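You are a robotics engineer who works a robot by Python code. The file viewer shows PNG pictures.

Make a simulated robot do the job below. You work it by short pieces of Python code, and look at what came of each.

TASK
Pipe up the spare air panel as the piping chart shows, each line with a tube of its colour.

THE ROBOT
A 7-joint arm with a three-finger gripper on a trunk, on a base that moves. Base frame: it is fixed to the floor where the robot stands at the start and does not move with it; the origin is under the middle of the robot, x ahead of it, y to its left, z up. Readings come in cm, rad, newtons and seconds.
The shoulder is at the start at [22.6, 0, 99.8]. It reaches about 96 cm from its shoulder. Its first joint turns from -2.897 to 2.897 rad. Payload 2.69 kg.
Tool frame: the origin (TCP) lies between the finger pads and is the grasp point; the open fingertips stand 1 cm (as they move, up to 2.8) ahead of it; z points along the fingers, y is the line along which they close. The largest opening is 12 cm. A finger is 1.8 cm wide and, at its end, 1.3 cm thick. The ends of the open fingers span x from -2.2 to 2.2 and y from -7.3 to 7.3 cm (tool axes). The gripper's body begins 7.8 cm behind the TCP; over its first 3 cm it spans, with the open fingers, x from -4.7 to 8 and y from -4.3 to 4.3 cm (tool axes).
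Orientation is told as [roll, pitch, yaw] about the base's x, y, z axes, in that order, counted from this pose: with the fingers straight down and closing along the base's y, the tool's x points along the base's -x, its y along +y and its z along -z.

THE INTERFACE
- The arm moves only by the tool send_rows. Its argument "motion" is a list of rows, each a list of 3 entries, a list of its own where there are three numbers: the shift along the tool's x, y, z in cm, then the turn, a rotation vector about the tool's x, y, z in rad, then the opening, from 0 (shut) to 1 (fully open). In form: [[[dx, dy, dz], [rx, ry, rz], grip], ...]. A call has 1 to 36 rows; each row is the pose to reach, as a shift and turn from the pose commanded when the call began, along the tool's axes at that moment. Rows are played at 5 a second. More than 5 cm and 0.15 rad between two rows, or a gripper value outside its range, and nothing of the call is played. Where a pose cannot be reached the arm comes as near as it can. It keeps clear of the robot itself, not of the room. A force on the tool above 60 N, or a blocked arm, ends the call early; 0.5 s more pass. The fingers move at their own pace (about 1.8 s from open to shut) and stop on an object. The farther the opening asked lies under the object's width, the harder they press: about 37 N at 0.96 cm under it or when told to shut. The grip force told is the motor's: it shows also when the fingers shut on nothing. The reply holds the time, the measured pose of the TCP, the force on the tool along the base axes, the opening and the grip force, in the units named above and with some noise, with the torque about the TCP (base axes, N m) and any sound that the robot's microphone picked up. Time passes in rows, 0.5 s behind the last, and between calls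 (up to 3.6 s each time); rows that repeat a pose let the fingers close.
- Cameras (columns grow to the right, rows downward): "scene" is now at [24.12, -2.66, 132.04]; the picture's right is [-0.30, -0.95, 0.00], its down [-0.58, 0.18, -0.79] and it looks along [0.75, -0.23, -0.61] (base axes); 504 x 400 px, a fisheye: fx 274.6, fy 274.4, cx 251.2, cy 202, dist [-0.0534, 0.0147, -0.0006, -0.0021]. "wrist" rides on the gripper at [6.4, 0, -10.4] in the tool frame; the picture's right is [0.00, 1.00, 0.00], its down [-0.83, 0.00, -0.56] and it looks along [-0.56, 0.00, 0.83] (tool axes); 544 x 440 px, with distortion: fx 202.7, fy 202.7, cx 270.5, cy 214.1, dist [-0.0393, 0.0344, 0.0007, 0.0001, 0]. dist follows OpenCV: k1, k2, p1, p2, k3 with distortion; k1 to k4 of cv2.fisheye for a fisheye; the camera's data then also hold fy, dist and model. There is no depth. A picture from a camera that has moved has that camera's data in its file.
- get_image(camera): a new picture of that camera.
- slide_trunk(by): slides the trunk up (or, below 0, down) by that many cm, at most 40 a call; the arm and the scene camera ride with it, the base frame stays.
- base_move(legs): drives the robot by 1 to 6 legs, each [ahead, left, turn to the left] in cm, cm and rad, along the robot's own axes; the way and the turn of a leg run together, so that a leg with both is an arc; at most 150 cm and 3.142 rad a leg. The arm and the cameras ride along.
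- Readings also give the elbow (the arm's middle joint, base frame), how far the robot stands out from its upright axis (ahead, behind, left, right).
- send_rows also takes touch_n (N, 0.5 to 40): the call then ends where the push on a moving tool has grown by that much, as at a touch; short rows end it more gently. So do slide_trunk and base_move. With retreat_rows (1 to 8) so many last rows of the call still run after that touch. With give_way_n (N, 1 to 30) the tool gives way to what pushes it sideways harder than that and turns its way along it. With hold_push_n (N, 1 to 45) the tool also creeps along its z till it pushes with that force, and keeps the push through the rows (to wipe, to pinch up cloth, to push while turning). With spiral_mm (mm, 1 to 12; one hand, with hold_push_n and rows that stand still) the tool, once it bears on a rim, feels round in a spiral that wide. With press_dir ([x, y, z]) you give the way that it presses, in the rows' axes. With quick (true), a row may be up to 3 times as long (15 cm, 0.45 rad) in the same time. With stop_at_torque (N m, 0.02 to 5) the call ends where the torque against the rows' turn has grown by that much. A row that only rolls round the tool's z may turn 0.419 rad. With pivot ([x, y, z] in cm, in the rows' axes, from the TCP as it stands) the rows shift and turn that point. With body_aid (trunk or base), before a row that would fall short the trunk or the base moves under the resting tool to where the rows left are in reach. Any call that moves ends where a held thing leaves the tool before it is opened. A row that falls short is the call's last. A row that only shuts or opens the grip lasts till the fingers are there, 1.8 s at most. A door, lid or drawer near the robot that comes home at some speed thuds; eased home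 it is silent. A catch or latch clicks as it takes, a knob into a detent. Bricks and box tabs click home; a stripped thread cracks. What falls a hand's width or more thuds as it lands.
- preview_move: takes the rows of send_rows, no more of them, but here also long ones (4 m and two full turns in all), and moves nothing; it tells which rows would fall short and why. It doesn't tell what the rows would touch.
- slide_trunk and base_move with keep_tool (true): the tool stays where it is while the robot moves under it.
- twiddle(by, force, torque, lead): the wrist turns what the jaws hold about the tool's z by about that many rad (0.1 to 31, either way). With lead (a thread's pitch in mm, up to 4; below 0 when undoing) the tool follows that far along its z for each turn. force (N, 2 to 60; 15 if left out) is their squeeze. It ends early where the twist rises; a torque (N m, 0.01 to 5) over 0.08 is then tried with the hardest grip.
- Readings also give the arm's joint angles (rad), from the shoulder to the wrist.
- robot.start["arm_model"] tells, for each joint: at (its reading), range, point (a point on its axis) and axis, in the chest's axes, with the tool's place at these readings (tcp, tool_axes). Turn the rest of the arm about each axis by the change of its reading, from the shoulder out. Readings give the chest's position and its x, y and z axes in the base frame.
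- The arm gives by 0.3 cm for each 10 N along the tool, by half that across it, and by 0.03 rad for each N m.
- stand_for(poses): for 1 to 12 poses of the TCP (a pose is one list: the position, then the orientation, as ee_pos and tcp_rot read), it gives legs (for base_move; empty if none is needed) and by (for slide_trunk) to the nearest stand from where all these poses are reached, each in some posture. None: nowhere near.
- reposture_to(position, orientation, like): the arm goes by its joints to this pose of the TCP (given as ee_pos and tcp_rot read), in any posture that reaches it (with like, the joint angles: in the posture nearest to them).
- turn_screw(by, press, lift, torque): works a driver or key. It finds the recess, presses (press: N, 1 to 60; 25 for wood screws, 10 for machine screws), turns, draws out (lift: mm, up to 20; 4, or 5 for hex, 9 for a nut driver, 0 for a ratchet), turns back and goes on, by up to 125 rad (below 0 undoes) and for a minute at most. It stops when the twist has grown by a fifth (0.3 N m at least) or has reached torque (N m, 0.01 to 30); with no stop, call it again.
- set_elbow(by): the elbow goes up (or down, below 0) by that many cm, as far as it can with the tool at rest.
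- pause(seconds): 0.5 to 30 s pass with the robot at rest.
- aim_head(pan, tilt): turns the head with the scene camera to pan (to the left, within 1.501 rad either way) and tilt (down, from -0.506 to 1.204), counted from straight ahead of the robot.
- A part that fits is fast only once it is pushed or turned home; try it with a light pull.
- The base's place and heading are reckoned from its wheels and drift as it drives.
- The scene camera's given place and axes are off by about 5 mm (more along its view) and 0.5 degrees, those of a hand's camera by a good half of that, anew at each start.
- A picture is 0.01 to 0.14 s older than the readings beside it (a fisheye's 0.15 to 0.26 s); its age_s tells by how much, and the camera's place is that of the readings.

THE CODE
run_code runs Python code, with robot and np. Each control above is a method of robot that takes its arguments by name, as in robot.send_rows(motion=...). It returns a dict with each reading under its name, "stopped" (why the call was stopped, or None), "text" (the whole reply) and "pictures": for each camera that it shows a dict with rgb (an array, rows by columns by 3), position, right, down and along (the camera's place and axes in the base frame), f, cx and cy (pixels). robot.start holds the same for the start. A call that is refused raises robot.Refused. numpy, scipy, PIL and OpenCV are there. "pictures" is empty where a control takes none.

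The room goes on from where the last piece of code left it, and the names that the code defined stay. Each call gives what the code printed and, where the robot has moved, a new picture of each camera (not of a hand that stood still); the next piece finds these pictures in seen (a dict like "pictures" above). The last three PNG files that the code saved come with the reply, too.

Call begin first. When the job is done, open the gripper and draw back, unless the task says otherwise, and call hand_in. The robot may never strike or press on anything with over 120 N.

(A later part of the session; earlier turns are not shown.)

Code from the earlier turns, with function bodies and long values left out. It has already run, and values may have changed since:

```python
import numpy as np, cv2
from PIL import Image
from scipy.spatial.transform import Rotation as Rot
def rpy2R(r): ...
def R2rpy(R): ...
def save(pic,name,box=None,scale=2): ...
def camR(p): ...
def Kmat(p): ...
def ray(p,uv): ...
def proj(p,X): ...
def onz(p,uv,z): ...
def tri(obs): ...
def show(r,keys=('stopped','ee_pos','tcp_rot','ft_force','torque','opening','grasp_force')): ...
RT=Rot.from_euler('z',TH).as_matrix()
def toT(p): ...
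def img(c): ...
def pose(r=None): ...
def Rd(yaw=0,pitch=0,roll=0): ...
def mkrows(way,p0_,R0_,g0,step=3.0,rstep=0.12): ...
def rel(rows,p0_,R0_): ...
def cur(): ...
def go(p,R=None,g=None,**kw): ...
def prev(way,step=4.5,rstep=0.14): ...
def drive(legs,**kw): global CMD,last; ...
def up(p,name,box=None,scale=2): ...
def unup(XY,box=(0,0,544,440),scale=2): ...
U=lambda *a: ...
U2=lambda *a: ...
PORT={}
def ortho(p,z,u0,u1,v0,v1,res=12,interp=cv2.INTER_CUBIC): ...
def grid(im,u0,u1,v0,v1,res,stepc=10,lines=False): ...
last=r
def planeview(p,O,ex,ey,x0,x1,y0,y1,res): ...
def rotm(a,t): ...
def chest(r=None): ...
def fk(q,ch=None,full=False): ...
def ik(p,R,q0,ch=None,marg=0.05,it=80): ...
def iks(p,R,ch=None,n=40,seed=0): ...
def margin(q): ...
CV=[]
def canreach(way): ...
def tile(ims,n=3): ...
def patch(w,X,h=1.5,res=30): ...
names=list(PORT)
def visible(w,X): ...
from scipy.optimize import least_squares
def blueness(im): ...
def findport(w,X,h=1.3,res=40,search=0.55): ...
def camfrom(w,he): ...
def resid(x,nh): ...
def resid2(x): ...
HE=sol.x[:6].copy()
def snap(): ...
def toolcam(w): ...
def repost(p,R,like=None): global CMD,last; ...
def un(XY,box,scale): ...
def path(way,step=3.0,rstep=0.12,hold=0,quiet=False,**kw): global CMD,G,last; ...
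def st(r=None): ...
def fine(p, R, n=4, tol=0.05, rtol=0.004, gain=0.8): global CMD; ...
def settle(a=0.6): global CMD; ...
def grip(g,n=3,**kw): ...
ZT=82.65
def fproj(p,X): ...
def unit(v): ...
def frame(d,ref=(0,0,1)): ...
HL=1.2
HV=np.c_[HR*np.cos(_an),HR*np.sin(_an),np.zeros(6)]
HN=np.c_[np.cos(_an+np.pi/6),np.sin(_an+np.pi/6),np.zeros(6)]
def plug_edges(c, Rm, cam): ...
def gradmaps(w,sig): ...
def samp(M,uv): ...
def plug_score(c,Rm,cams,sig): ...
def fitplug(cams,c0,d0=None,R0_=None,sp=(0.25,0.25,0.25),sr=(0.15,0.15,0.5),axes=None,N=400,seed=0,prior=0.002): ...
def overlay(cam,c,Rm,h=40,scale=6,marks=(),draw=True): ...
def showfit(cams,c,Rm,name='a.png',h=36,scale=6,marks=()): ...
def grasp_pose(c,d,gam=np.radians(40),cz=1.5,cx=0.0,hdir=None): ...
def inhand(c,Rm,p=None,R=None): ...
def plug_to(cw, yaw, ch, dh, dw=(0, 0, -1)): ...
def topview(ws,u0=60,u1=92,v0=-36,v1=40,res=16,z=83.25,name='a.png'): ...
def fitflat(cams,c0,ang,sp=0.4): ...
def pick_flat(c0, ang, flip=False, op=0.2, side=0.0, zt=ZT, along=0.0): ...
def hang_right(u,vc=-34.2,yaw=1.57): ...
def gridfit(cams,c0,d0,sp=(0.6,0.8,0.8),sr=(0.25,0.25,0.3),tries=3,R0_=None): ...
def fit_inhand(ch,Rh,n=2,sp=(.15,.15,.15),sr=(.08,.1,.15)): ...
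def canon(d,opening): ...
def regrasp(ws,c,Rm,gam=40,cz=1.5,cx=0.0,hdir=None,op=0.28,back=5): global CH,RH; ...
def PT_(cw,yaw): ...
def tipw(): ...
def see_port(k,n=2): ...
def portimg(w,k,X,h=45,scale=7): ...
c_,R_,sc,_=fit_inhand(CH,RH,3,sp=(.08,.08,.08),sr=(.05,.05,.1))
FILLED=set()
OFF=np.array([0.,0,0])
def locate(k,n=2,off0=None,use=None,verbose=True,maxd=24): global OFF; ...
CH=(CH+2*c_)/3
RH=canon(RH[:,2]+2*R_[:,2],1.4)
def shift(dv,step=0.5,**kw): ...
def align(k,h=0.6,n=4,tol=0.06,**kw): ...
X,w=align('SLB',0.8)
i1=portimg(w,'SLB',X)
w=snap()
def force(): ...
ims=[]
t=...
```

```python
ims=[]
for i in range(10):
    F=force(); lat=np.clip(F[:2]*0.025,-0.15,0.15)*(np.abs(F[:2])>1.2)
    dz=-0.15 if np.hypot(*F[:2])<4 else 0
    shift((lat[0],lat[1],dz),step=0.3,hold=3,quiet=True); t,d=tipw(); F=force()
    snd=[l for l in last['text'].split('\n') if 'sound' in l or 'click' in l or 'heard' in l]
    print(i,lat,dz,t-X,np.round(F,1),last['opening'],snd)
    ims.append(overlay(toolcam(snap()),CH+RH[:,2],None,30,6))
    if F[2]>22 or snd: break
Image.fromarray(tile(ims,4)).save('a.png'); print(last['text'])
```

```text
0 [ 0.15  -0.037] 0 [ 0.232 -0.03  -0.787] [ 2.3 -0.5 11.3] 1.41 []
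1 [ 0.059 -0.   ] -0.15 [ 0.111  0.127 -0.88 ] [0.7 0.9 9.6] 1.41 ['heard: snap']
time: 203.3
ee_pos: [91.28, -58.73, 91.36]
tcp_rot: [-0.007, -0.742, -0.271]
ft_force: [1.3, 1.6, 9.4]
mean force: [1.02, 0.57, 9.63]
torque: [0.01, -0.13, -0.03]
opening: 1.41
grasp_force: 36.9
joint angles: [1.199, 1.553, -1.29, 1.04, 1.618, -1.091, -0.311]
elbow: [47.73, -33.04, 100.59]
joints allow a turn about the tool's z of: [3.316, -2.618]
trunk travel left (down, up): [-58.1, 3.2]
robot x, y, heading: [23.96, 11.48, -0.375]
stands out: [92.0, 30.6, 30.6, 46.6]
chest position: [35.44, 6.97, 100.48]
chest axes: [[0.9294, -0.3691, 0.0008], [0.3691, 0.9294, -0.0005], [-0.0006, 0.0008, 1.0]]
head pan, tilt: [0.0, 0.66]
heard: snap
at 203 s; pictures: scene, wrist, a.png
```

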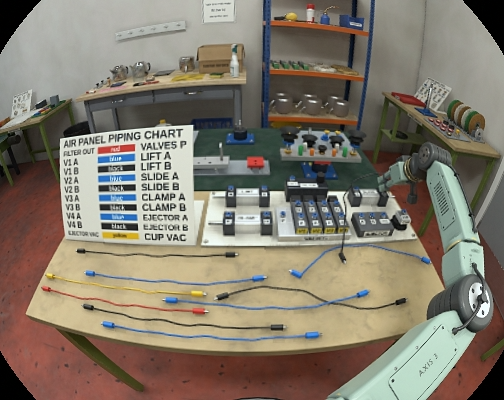

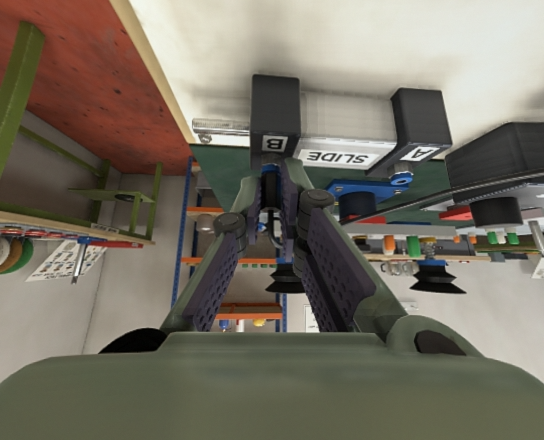

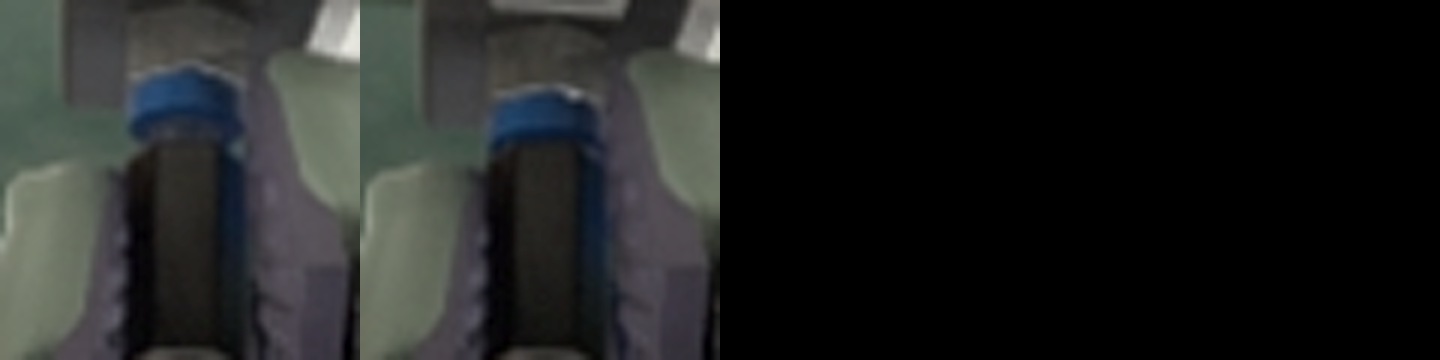

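```python
def heard(): return [l for l in last['text'].split('\n') if l.startswith('heard')]
ims=[]
for i in range(2):
    shift((0,0,-0.12),step=0.3,hold=3,quiet=True); t,d=tipw(); F=force(); print('push',t-X,np.round(F,1),heard())
ims.append(overlay(toolcam(snap()),CH+RH[:,2],None,30,6))
for i in range(10):
    shift((0,0,0.18),step=0.3,hold=3,quiet=True); t,d=tipw(); F=force(); print('pull',t-X,np.round(F,1),heard())
    if F[2]<-3.5: break
ims.append(overlay(toolcam(snap()),CH+RH[:,2],None,30,6))
Image.fromarray(tile(ims,2)).save('a.png')
```

```text
push [ 0.159 -0.05  -1.17 ] [0.8 1.  9. ] []
push [ 0.159 -0.047 -1.19 ] [0.7 1.3 9.3] []
pull [ 0.155 -0.049 -1.191] [0.7 1.6 8. ] []
pull [ 0.165 -0.045 -1.191] [3.  0.8 5.4] []
pull [ 0.148 -0.056 -1.201] [0.7 1.9 2.7] []
pull [ 0.147 -0.052 -1.194] [0.7 0.5 0.8] []
pull [ 0.162 -0.04  -1.192] [ 2.6  1.3 -3.2] []
pull [ 0.159 -0.052 -1.194] [ 1.7  1.6 -4.5] []
at 211 s; pictures: scene, wrist, a.png
```

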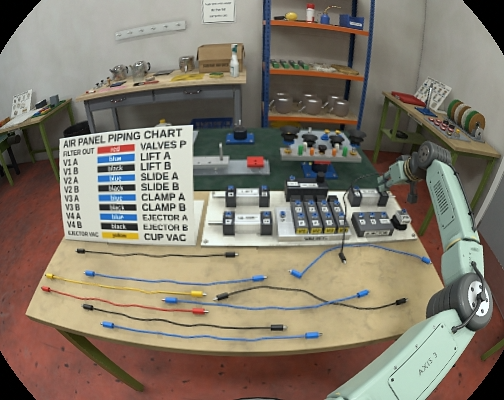

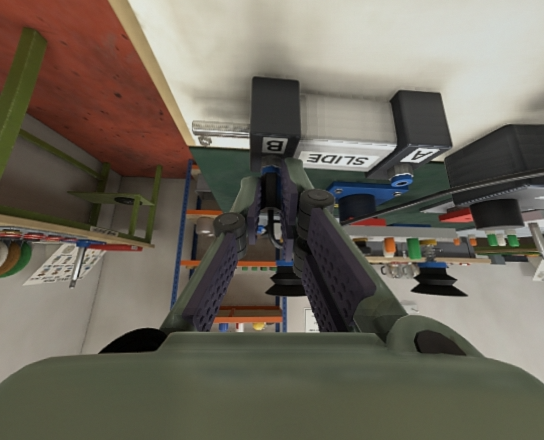

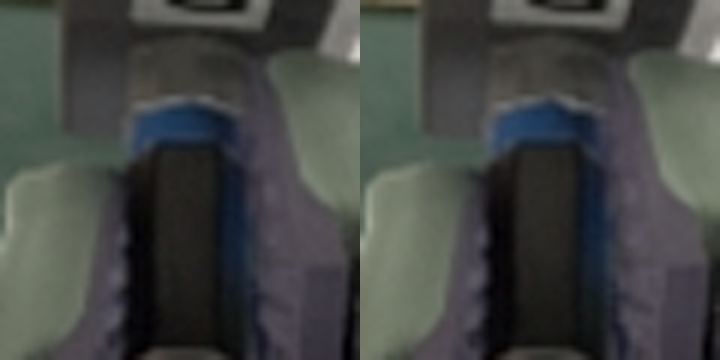

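```python
shift((0.05,0.03,-1.0),step=0.15,hold=3,quiet=True); t,d=tipw(); print('push',t-X,np.round(force(),1),heard())
for i in range(5):
    shift((0,0,-0.15),step=0.3,hold=3,quiet=True); t,d=tipw(); F=force(); print('push',t-X,np.round(F,1),heard())
    if F[2]>15: break
i1=overlay(toolcam(snap()),CH+RH[:,2],None,30,6)
def relax(n=4):
    for i in range(n):
        F=force()
        if np.linalg.norm(F)<2.2: break
        shift(F*[0.03,0.03,0.06],step=0.3,hold=3,quiet=True)
    print('relaxed',np.round(force(),1))
relax()
grip(0.19)
p,R=pose(); CMD=(p,R)
go(p-R[:,2]*5,R,step=0.8,touch_n=4)
w=snap();i2=overlay(w,X+[0,0,1],None,30,6)
Image.fromarray(np.concatenate([i1,i2],1)).save('a.png')
FILLED.add('SLB')
p,R=pose()
path([(p+[-8,-3,4],R),((85,-15,100),Rd(0.1,-0.3))],step=2,hold=2)
s=img('scene');save(s,'b.png',(260,140,460,300),6)
```

```text
push [ 0.159 -0.055 -1.203] [-1.7  1.7  9.8] []
push [ 0.159 -0.055 -1.203] [-2.   3.2 11. ] []
push [ 0.169 -0.051 -1.197] [-2.   3.4 14. ] []
far from command [0.067 0.083 1.   ]
push [ 0.166 -0.049 -1.197] [-1.6  3.5 15.5] []
relaxed [-0.7  0.7 -1. ]
t 219.8 P [106.643 -21.037  91.08 ] rpy [-0.006 -0.728  0.106] F [-0.3  0.1 -0.7] open 2.27 gf 0.0 q [ 1.19  1.55 -1.28  1.03  1.6  -1.11 -0.31] elb [ 57. -13. 101.]
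t 222.2 P [103.183 -21.185  95.01 ] rpy [-0.008 -0.729  0.106] F [-1.1 -0.1 -0.3] open 2.24 gf 0.0 q [ 1.28  1.57 -1.24  1.16  1.6  -1.16 -0.26] elb [ 54. -14. 102.]
t 225.1 P [ 84.949 -14.718 100.1  ] rpy [-0.003 -0.305  0.096] F [-0.9  0.1 -0.1] open 2.29 gf 0.0 q [ 1.56  1.76 -1.2   1.6   1.78 -1.62  0.01] elb [ 44. -15. 109.]
at 225 s; pictures: scene, wrist, a.png, b.png
```

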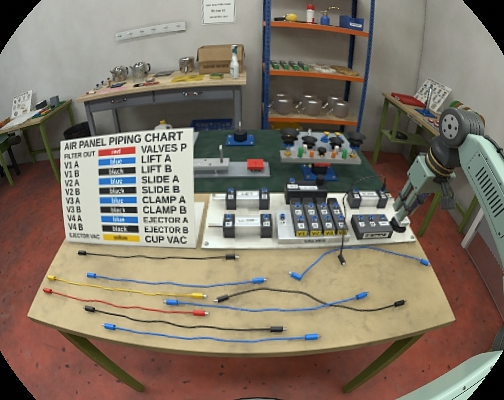

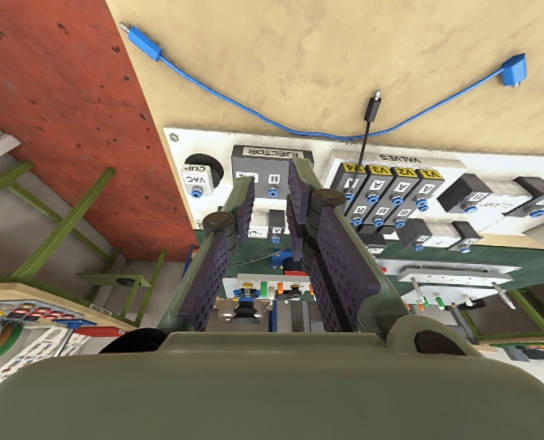

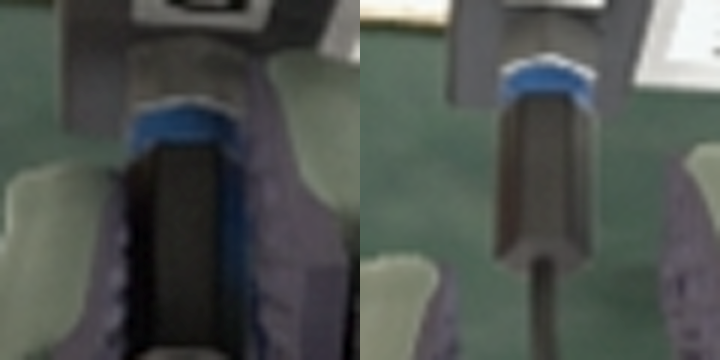

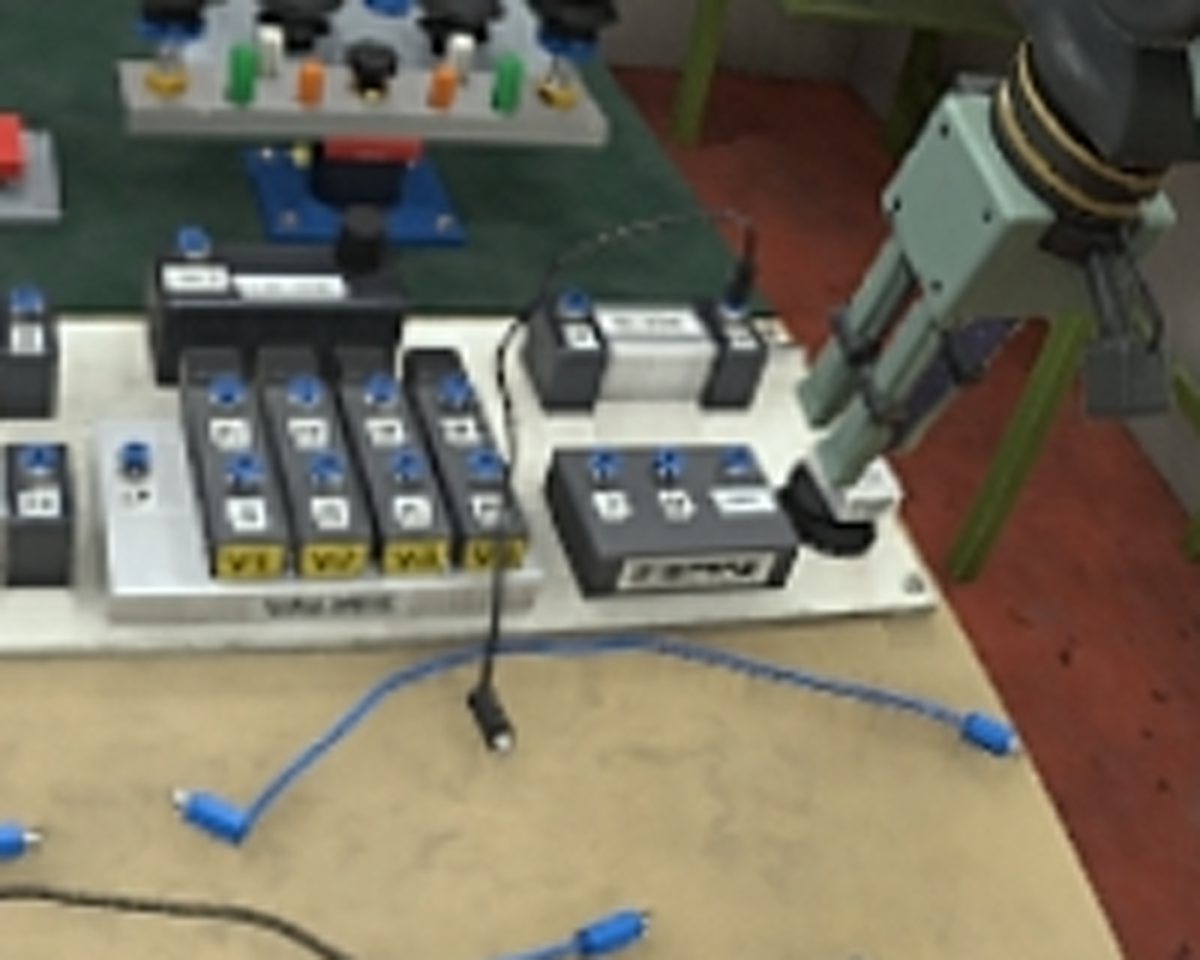

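```python
go((84,-4,94),Rd(0.9,0.0),0.7,hold=3);wa=snap()
go((85,0,94),Rd(-0.9,0.0),hold=2);wb=snap()
go((84,-2.3,93),Rd(0.0,0.0),hold=2);wc=snap()
ws=[wa,wb,wc]
c,Rm,sc=gridfit(ws,(84.8,-2.3,83.3),(-0.85,-0.5,-0.1),sp=(0.7,0.7,0.3));print(c,Rm[:,2],Rm[:,0],sc)
showfit(ws,c,Rm,h=70,scale=3)
```

```text
t 227.4 P [84.057 -3.828 94.2  ] rpy [0.001 0.    0.894] F [-0.   0.4 -0.4] open 8.44 gf 0.1 q [ 1.39  1.78 -1.34  1.74  1.83 -1.76 -0.5 ] elb [ 50. -14. 110.]
t 231.1 P [85.006  0.121 94.02 ] rpy [-0.003 -0.003 -0.907] F [ 0.4  0.3 -0.1] open 8.44 gf 0.1 q [ 1.35  1.93 -1.44  1.77  1.94 -1.63  1.36] elb [ 51. -12. 114.]
t 233.2 P [83.952 -2.073 93.06 ] rpy [-0.002 -0.004 -0.005] F [ 0.4  0.3 -0. ] open 8.44 gf 0.1 q [ 1.39  1.82 -1.37  1.78  1.86 -1.7   0.44] elb [ 50. -14. 111.]
[85.516 -2.372 83.196] [-0.988 -0.152  0.007] [ 0.152 -0.988  0.019] 0.24914374367167588
at 233 s; pictures: scene, wrist, a.png
```

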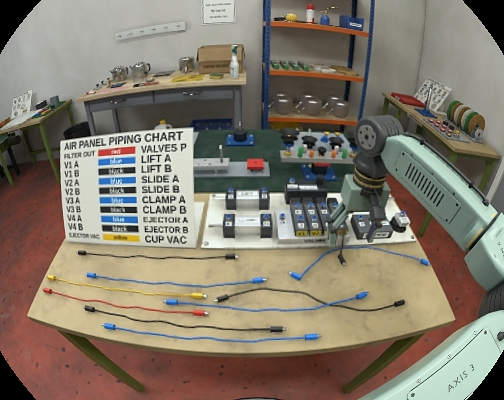

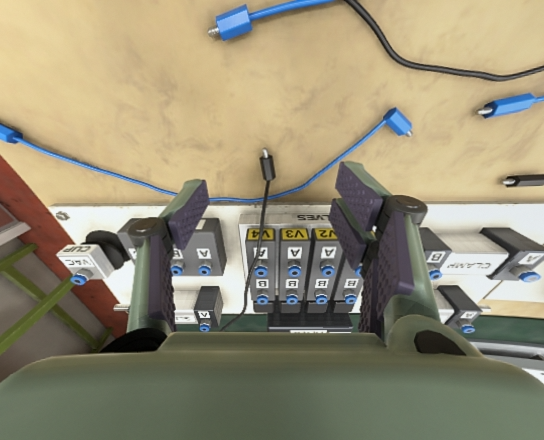

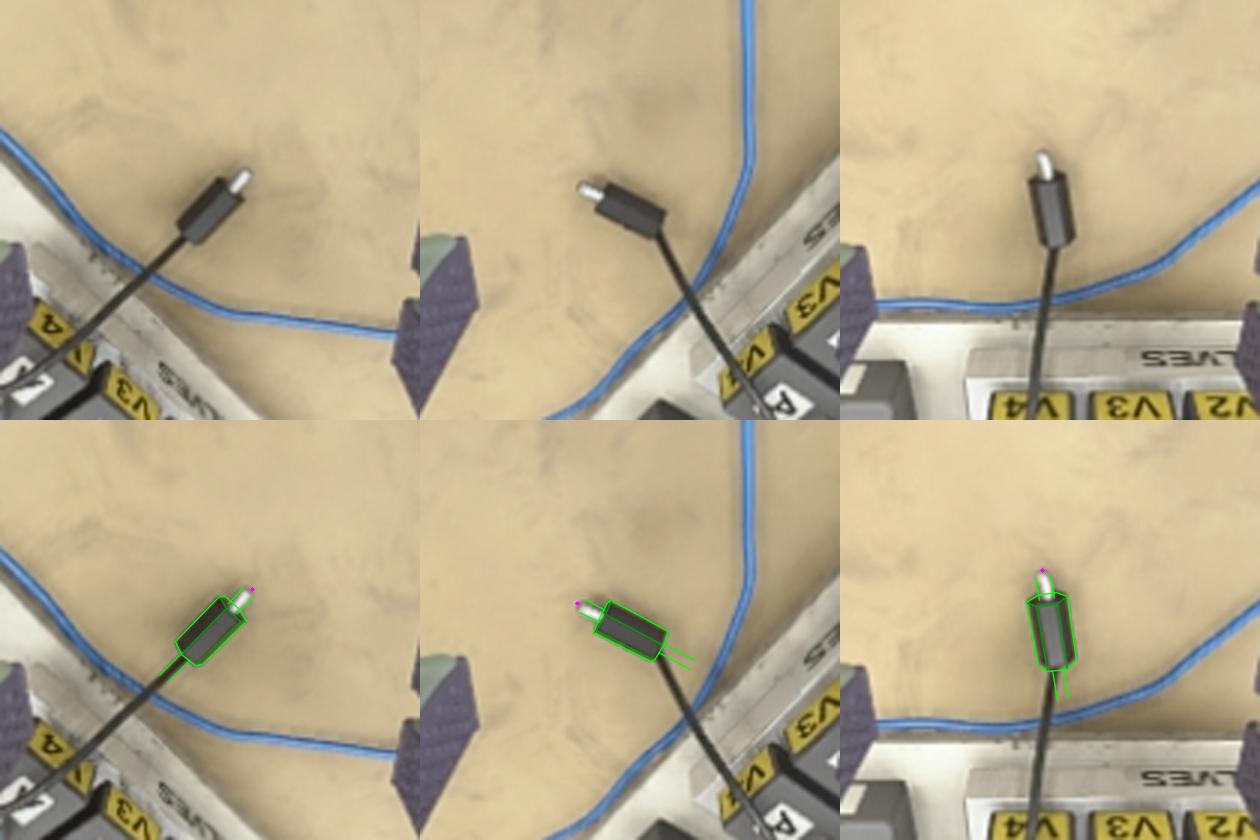

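```python
CVc=[camfrom(w,HE) for w in CV]
def best_h(u0,u1,v0,v1,idx,zs):
    out=[]
    for z in zs:
        P=[ortho(CVc[i],z,u0,u1,v0,v1,15).astype('f4').mean(2) for i in idx]; P=[(p-p.mean())/p.std() for p in P]
        out.append(np.mean([(P[i]*P[j]).mean() for i in range(len(P)) for j in range(i)]))
    k=int(np.argmax(out)); return round(zs[k],2),round(out[k],2)
print('valve top',best_h(91.8,93.6,3.2,5.1,[0,1,2,7,9,10],np.arange(86.5,89,0.05)))
print('clamp top',best_h(94.3,96.7,18.5,23.5,[0,1,8,9,10],np.arange(86,89,0.05)))
print('ej top',best_h(93.5,95.5,-18,-9,[3,4,5,6,11],np.arange(85,88,0.05)))
print('base top',best_h(95.3,97,11,12.8,[0,1,2,7,8,9,10],np.arange(84.5,87,0.05)))
print('plate',best_h(89.6,91.6,30.2,32,[0,1,8],np.arange(82.5,84,0.05)))
ims=[grid(ortho(CVc[i],z,86,114,v0,v0+32,20),86,114,v0,v0+32,20,2) for i,z,v0 in [(1,87.5,4),(2,87.8,-12),(0,85.5,-12),(4,86.3,-32)]]
Image.fromarray(tile(ims,2)).save('a.png')
```

```text
valve top (np.float64(88.2), np.float32(0.74))
clamp top (np.float64(87.4), np.float32(0.74))
ej top (np.float64(86.75), np.float32(0.73))
base top (np.float64(85.85), np.float32(0.82))
plate (np.float64(83.7), np.float32(0.77))
at 233 s; pictures: a.png
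```

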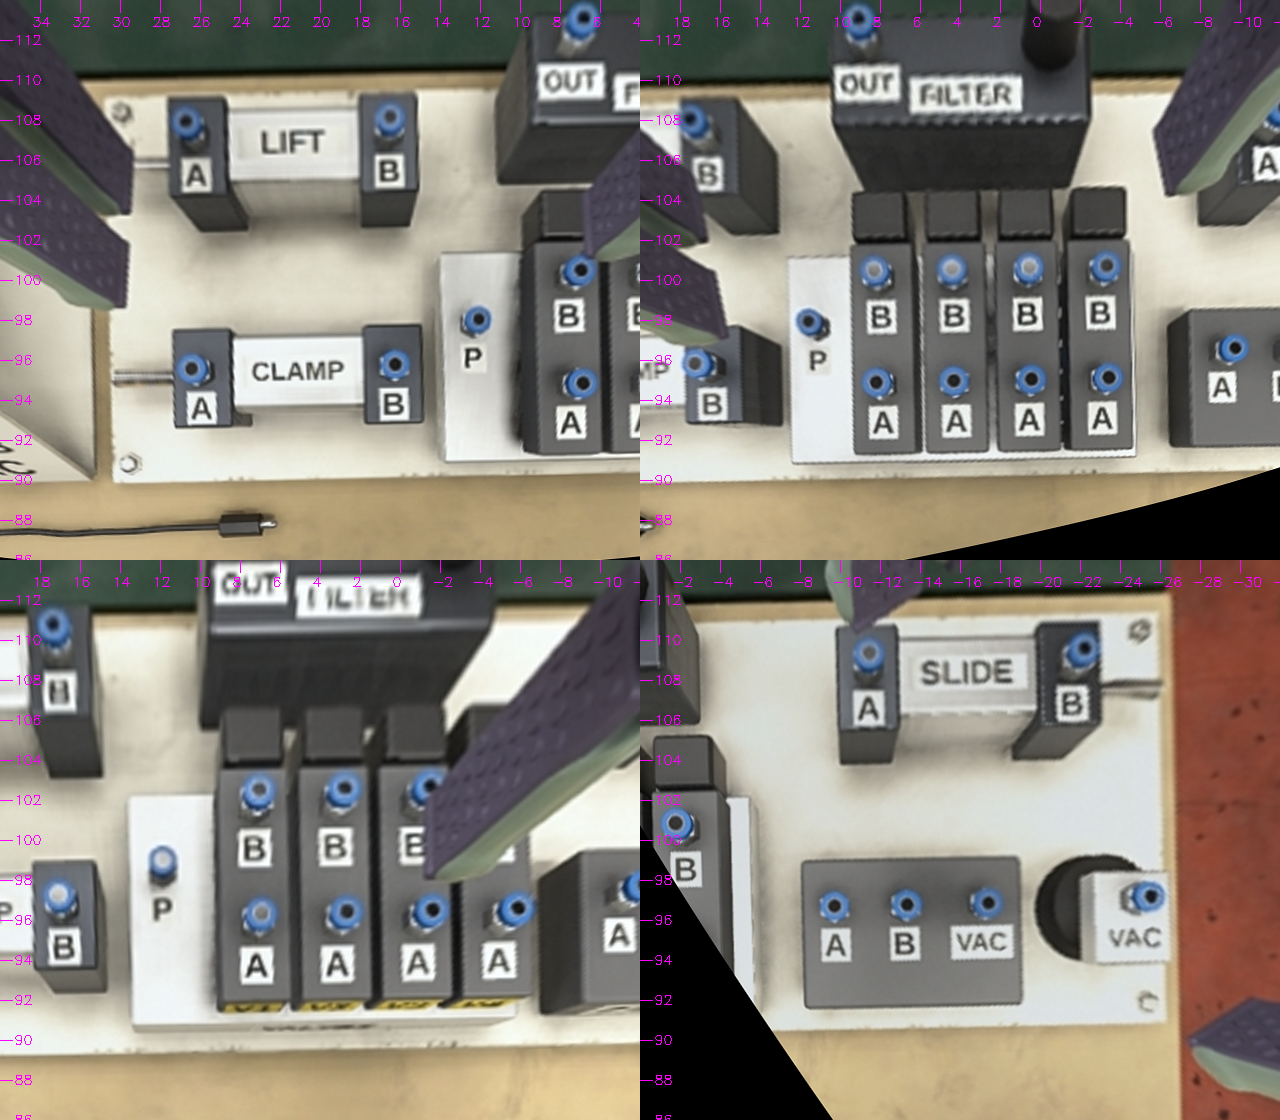

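```python
def pick_flat(c0,ang,flip=False,op=0.2,side=0.0,zt=ZT,along=0.0,clear=0.0):
    global CH,RH
    def P(c,d):
        h=np.array([d[0],d[1],0]);h=unit(h); yaw=np.arctan2(-h[1],-h[0])+(np.pi if flip else 0)
        R=Rd(yaw); return np.array([c[0],c[1],zt+2.25+clear])+R[:,1]*side+h*along,R
    p,R=P(c0,(np.cos(ang),np.sin(ang)))
    go(p+[0,0,3.0],R,op,hold=3,quiet=True);settle()
    w=snap(); c,Rm,sc=fitplug([w],(c0[0],c0[1],zt+0.6),(np.cos(ang),np.sin(ang),0),sp=(0.4,0.4,0.03),sr=(0.01,0.15,0.01)); print('plug',c,Rm[:,2],sc)
    p,R=P(c,Rm[:,2])
    go(p+[0,0,1.3],R,step=1,hold=1,quiet=True);settle()
    w2=snap(); c,Rm,sc=fitplug([w2],c,R0_=Rm,sp=(0.15,0.15,0.03),sr=(0.01,0.06,0.01)); print('plug',c,Rm[:,2],sc)
    p,R=P(c,Rm[:,2])
    go(p,R,step=0.3,touch_n=4)
    grip(0)
    w3=snap(); ch,Rh=inhand(c,Rm); CH=ch*[1,0,1]; RH=canon(Rh[:,2]*[1,0,1],last['opening']); print('in hand',CH,RH[:,2])
    Image.fromarray(np.concatenate([overlay(w,c,Rm),overlay(w2,c,Rm),overlay(w3,c,None)],1)).save('a.png')
    return c,Rm,p,R
c,Rm,p,R=pick_flat(c[:2],np.arctan2(Rm[1,2],Rm[0,2]),along=-0.3)
def lean_pose(tipxy,yaw,tilt,zf=ZT,dz=0.0):
    R=Rd(yaw,-tilt); ball=CH+RH[:,2]*1.9
    return np.array([tipxy[0],tipxy[1],zf+0.3+dz])-R@ball,R
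pl,Rl=lean_pose((86.4,-2.6),0.0,np.radians(50))
print(pl,'B corner z',(pl+Rl@[2.2,0,2.2])[2],'cam corner z',(pl+Rl@[8,0,-7.8])[2],'A corner',pl+Rl@[-2.2,0,2.2])
way=[(p+[0,0,1.5],R),(pl+[-0.5,0,1.3],Rl)]
print(canreach(way)[1])
```

```text
plug [85.509 -2.331 83.237] [-0.989 -0.148  0.001] 0.22907971458307474
plug [85.381 -2.471 83.218] [-0.983 -0.184  0.009] 0.22022535803601334
t 236.5 P [85.687 -2.46  84.87 ] rpy [-0.002  0.     0.181] F [-0.6 -0.4  0. ] open 2.36 gf 0.1 q [ 1.35  1.69 -1.49  1.79  1.7  -1.62  0.26] elb [ 52. -15. 106.]
t 238.1 P [85.687 -2.46  84.88 ] rpy [-0.002  0.     0.181] F [-0.   0.1  0. ] open 1.4 gf 36.6 q [ 1.35  1.69 -1.49  1.79  1.7  -1.62  0.26] elb [ 52. -15. 106.]
in hand [0.303 0.    1.662] [ 1.    -0.    -0.009]
[86.556 -2.6   85.695] B corner z 82.59598055809785 cam corner z 84.58079888487316 A corner [89.655 -2.6   85.967]
every row is in reach
at 238 s; pictures: scene, wrist, a.png
```

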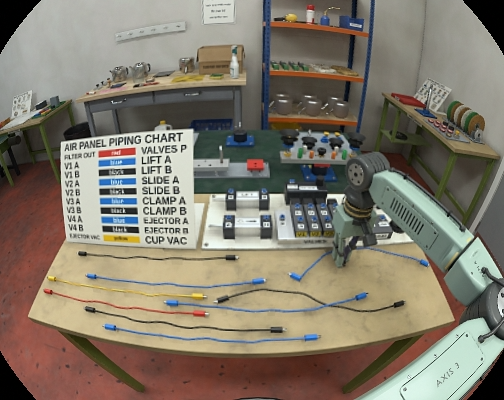

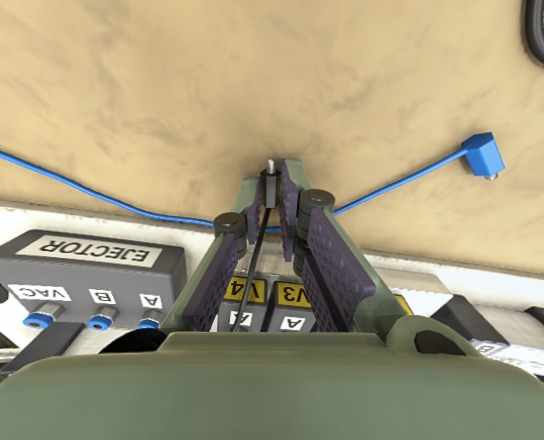

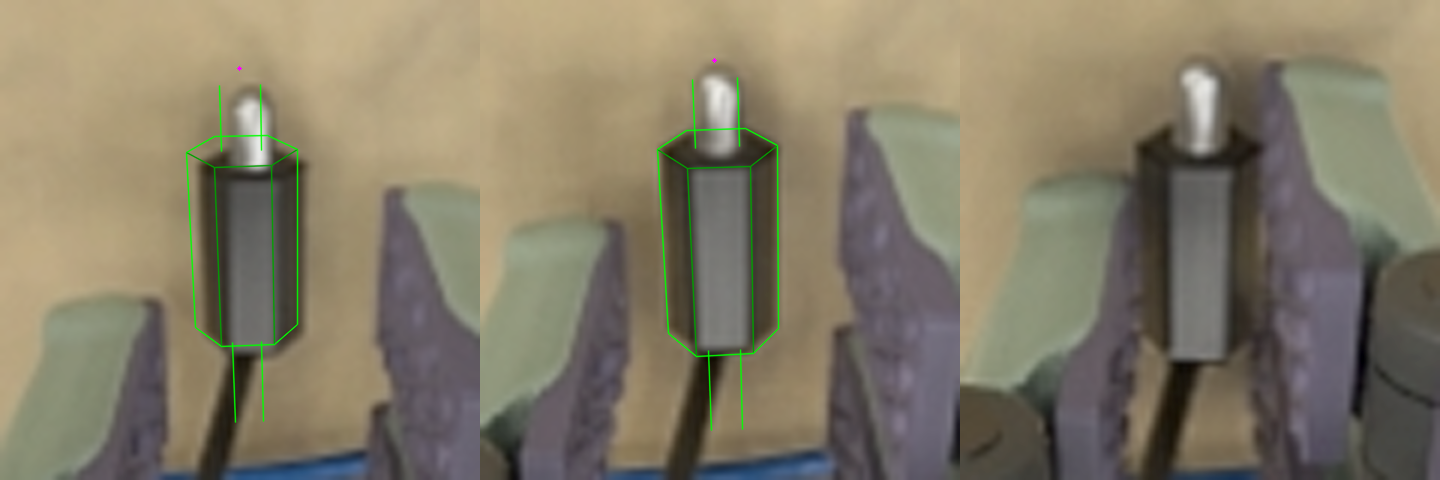

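```python
path(way,step=1,rstep=0.08,hold=1,touch_n=6);settle()
go(pl+[0,0,0.1],Rl,step=0.25,touch_n=3)
w1=snap()
grip(0.25); robot.pause(seconds=1)
w2=snap(); s=img('scene')
p,R=pose(); cw=p+R@CH
Image.fromarray(np.concatenate([overlay(w1,cw,None,60,5),overlay(w2,cw,None,60,5),overlay(s,cw,None,30,10)],1)).save('a.png')
```

```text
t 241.7 P [86.047 -2.5   87.07 ] rpy [-0.001 -0.874  0.002] F [ 0.8  0.5 -0.3] open 1.4 gf 37.0 q [ 1.82  1.37 -1.46  2.32  1.07 -1.01  0.56] elb [ 35. -16.  94.]
t 243.2 P [86.611 -2.674 85.8  ] rpy [-0.002 -0.877  0.003] F [ 0.2 -0.5 -0.4] open 1.4 gf 36.9 q [ 1.81  1.35 -1.49  2.31  1.04 -1.    0.55] elb [ 35. -15.  94.]
t 244.6 P [86.598 -2.668 85.8  ] rpy [-0.002 -0.877  0.003] F [-0.1  0.2  0.1] open 2.98 gf 0.0 q [ 1.81  1.35 -1.49  2.31  1.04 -1.    0.55] elb [ 35. -15.  94.]
at 246 s; pictures: scene, wrist, a.png
```

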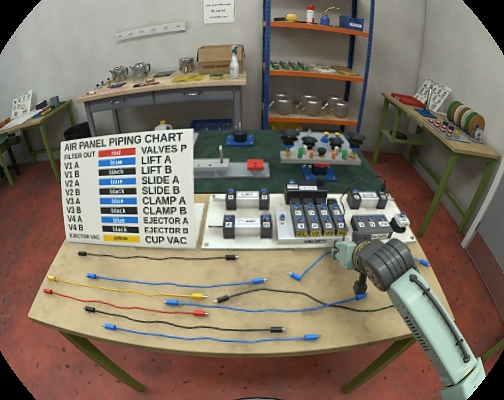

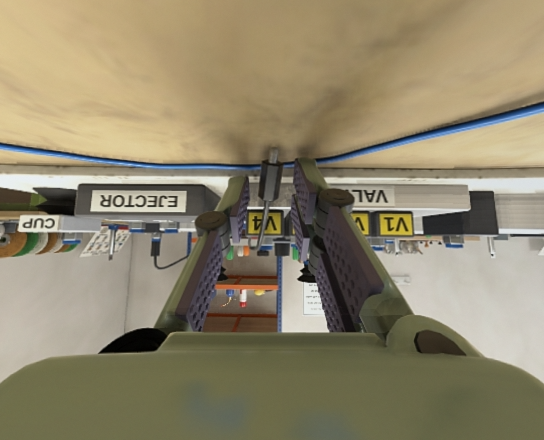

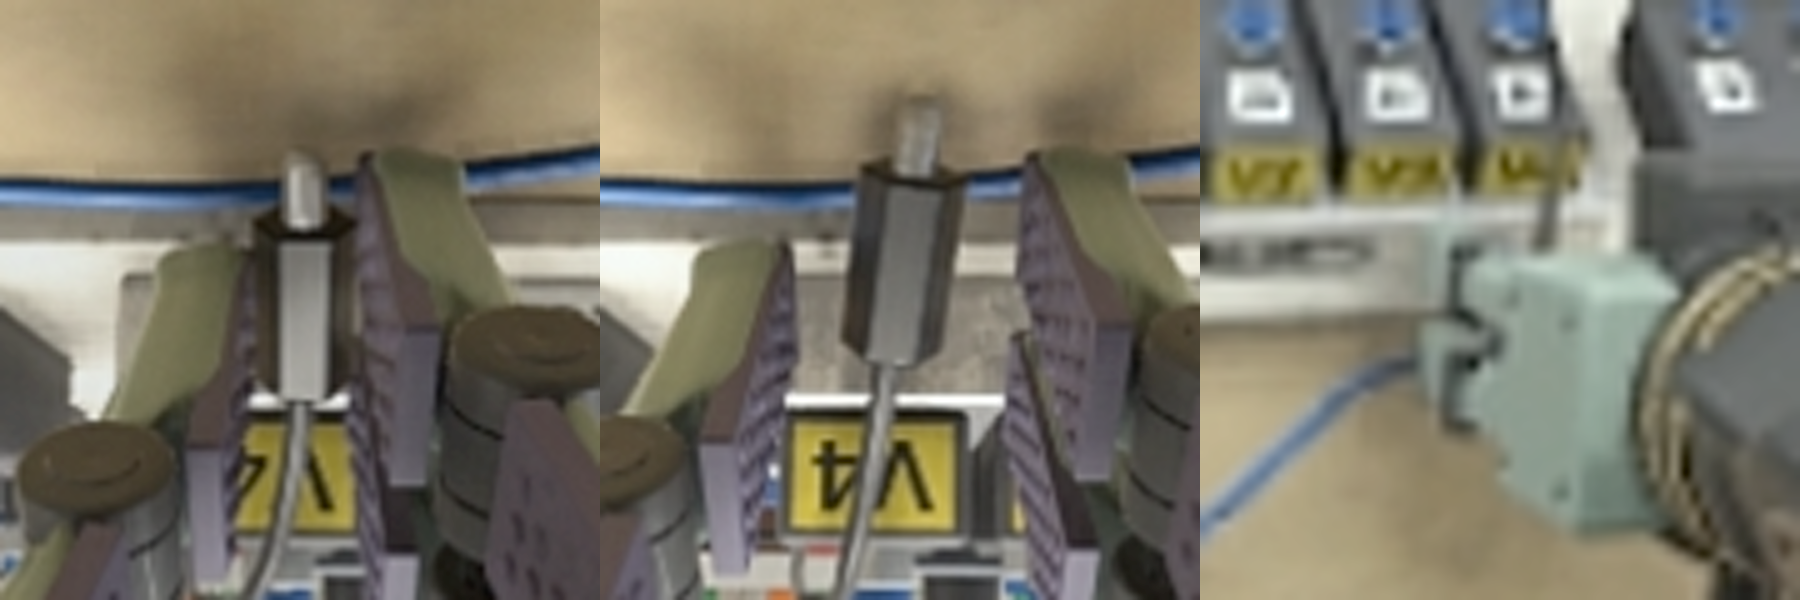

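```python
def look_around(cw,yaw=0.0,dy=0.6,pitch=-0.15,back=4.5,op=0.6):
    ws=[]
    for y in (yaw-dy,yaw+dy):
        R=Rd(y,pitch); go(np.array(cw)-R[:,2]*(back+1.5),R,op,hold=2,quiet=True); ws.append(snap())
    return ws
p,R=cur(); go(p-R[:,2]*3.5+[0,0,1],R,step=1,quiet=True)
ws=look_around(cw)
c,Rm,sc=gridfit(ws,cw+[0,0,-0.2],(-0.65,0.1,-0.75),sp=(0.5,0.4,0.4));print(c,Rm[:,2],Rm[:,0],sc,'tip z',(c+Rm[:,2]*1.9)[2]-0.3)
showfit(ws,c,Rm,h=50,scale=5)
```

```text
[87.58  -2.592 84.024] [-0.564  0.11  -0.818] [-0.118 -0.992 -0.053] 0.2426513232620251 tip z 82.16924155211642
at 252 s; pictures: scene, wrist, a.png
```

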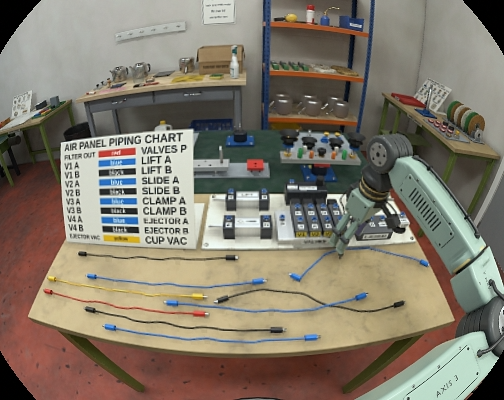

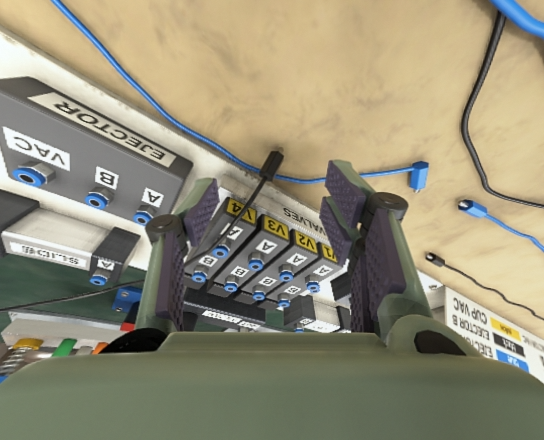

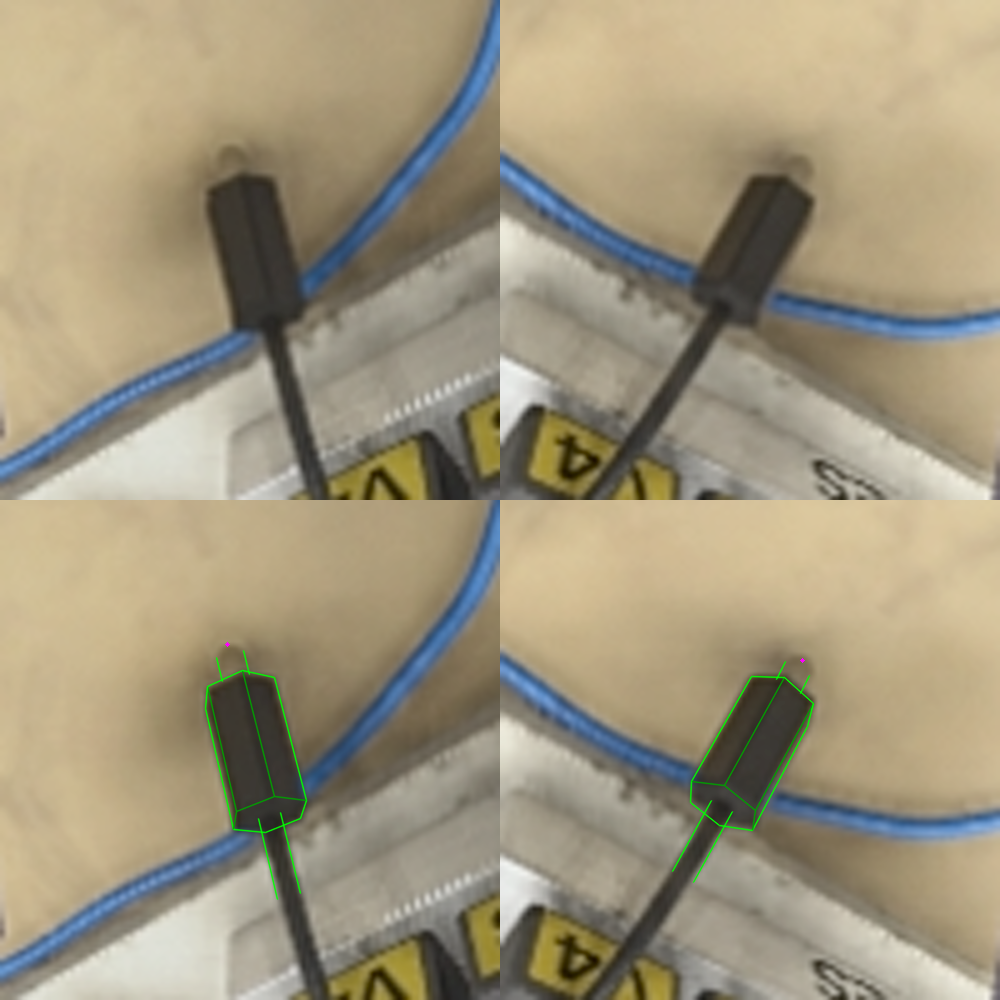

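```python
regrasp(ws,c,Rm,gam=40,cz=1.55,cx=0.0,back=4.5,op=0.25)
```

```text
refit [87.593 -2.728 84.049] [ 0.013 -0.135  0.025] [-0.571  0.112 -0.813] 0.23600003565754113
t 255.7 P [87.477 -2.578 85.7  ] rpy [ 0.003 -0.076 -0.188] F [-0.5 -0.6 -0.2] open 3.01 gf 0.1 q [ 1.34  1.63 -1.42  1.78  1.62 -1.64  0.63] elb [ 52. -15. 104.]
before closing [-0.016 -0.131  1.657] [0.642 0.001 0.767]
t 257.3 P [87.477 -2.578 85.71 ] rpy [ 0.003 -0.076 -0.188] F [ 0.   0.2 -0.1] open 1.38 gf 37.1 q [ 1.34  1.63 -1.42  1.78  1.62 -1.64  0.63] elb [ 52. -15. 104.]
in hand [-0.224  0.11   1.77 ] [0.682 0.036 0.731] 42.99502422633202 0.20152815618316713
at 257 s; pictures: scene, wrist, a.png
```

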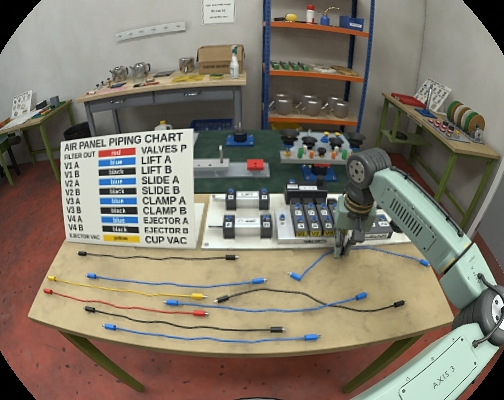

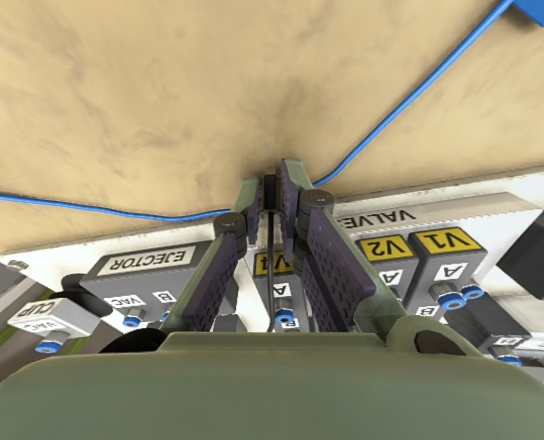

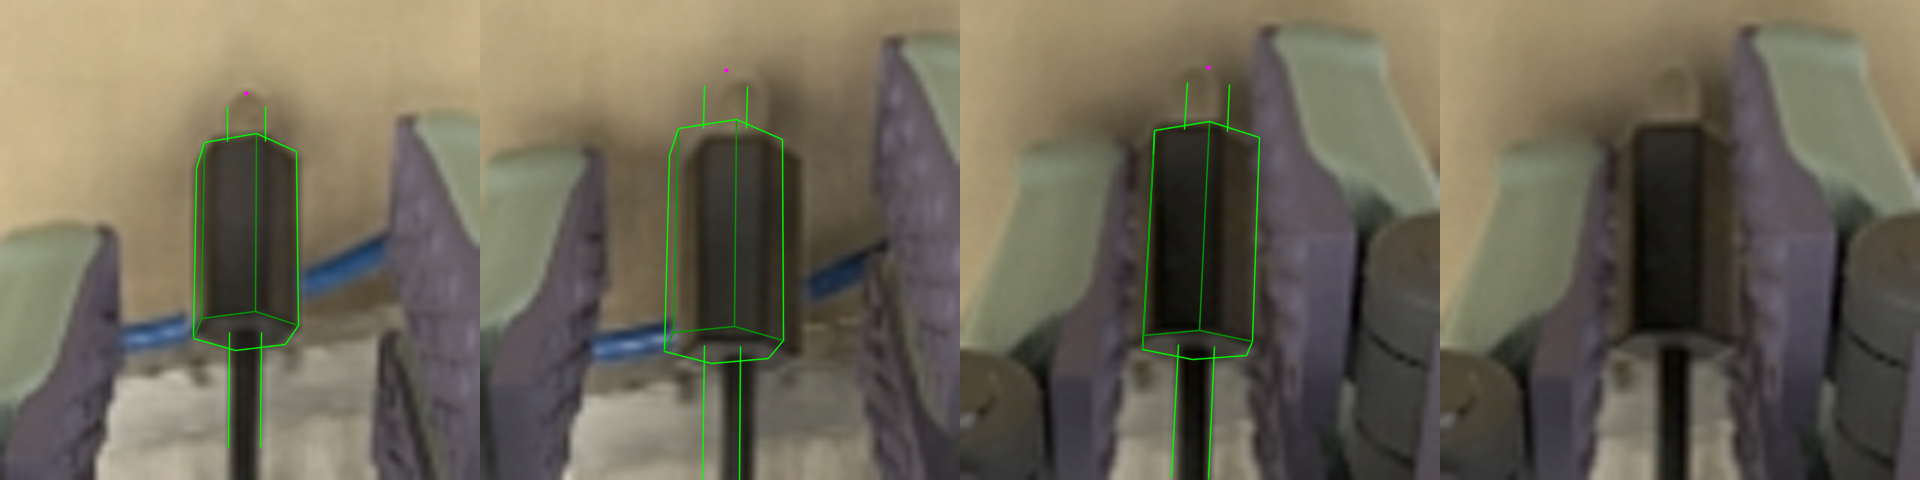

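```python
def plug_edges(c,Rm,cam):
    N=len(c); e=np.einsum('nij,ni->nj',Rm,cam['position']-c)
    fs=(e@HN.T-0.6)>0; ff=(e[:,2]>HL)[:,None]; fb=(e[:,2]<-HL)[:,None]
    z=np.array([0,0,HL]); A=[];B=[];W=[]
    wt=lambda a,b: np.where(a^b,1.0,np.where(a&b,WINT,0.0))
    A.append(np.broadcast_to(HV-z,(N,6,3)));B.append(np.broadcast_to(HV+z,(N,6,3)));W.append(wt(fs,np.roll(fs,1,1)))
    A.append(np.broadcast_to(HV+z,(N,6,3)));B.append(np.broadcast_to(np.roll(HV,-1,0)+z,(N,6,3)));W.append(wt(fs,ff))
    A.append(np.broadcast_to(HV-z,(N,6,3)));B.append(np.broadcast_to(np.roll(HV,-1,0)-z,(N,6,3)));W.append(wt(fs,fb))
    s=unit(np.c_[-e[:,1],e[:,0],np.zeros(N)])
    cot=e[:,2]/np.hypot(e[:,0],e[:,1])
    for r,z0,z1,w in((0.29,HL+np.clip(-cot*0.6,0,0.7),HL+0.75+0*cot,0.6),(0.2,-HL-np.clip(cot*0.6,0,0.7),-HL-0.8+0*cot,WTUBE)):
        for sg in(1,-1):
            A.append((sg*r*s+np.outer(z0,[0,0,1]))[:,None]);B.append((sg*r*s+np.outer(z1,[0,0,1]))[:,None]);W.append(np.full((N,1),w))
    # tip of the stem, as a short edge across it
    t=np.array([0,0,1.])-unit(e)*unit(e)[:,2:3]; t=unit(t); tp=np.array([0,0,HL+0.7])+0.29*t
    A.append((tp-0.13*s)[:,None]);B.append((tp+0.13*s)[:,None]);W.append(np.where(cot>-1.2,1.0,0)[:,None])
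    A=np.concatenate(A,1);B=np.concatenate(B,1);W=np.concatenate(W,1)
    return np.einsum('nij,nej->nei',Rm,A)+c[:,None],np.einsum('nij,nej->nei',Rm,B)+c[:,None],W
WINT=0.3;WTUBE=0.3
def avgsnap(n=3):
    ws=[snap() for i in range(n)]; w=dict(ws[0]); w['rgb']=np.mean([x['rgb'] for x in ws],0).round().astype('u1'); return w
def fit_inhand(ch,Rh,n=3,sp=(.15,.04,.15),sr=(.08,.02,.02)):
    w=toolcam(avgsnap(n)); c0=np.array([ch[0],0.03,ch[2]])
    c,R,sc=max((fitplug([w],c0,R0_=canon(Rh[:,2]*[1,0,1],last['opening']),sp=sp,sr=sr,seed=k) for k in range(2)),key=lambda t:t[2])
    return c,R,sc,w
def gam(R): return round(float(np.degrees(np.arctan2(R[0,2],R[2,2]))),1)
c1,R1,sc,w1=fit_inhand(np.array([-0.1,0,1.7]),canon((0.642,0,0.767),1.4));print(c1,R1[:,2],gam(R1),sc)
CH,RH=c1,R1
p,R=cur()
path([(p+[-0.5,0,6],R),PT_((89,0,96),0.0)],step=1.2,rstep=0.08,hold=2)
c2,R2,sc,w2=fit_inhand(CH,RH);print(c2,R2[:,2],gam(R2),sc)
s=img('scene')
Image.fromarray(np.concatenate([overlay(w1,c1,R1),overlay(w2,c2,R2),overlay(w2,c2,None)],1)).save('a.png');save(s,'b.png',(260,140,460,300),5)
```

```text
[-0.189 -0.007  1.665] [ 0.66  -0.01   0.752] 41.3 0.18592825705504334
t 260.9 P [87.814 -0.012 97.24 ] rpy [ 0.011 -0.722 -0.002] F [ 0.5 -0.1 -0.1] open 1.38 gf 37.2 q [ 1.6   1.52 -1.17  2.18  1.38 -1.32  0.59] elb [ 43. -17. 102.]
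[-0.146  0.012  1.614] [ 0.635 -0.007  0.772] 39.4 0.23122300953802113
at 261 s; pictures: scene, wrist, a.png, b.png
```

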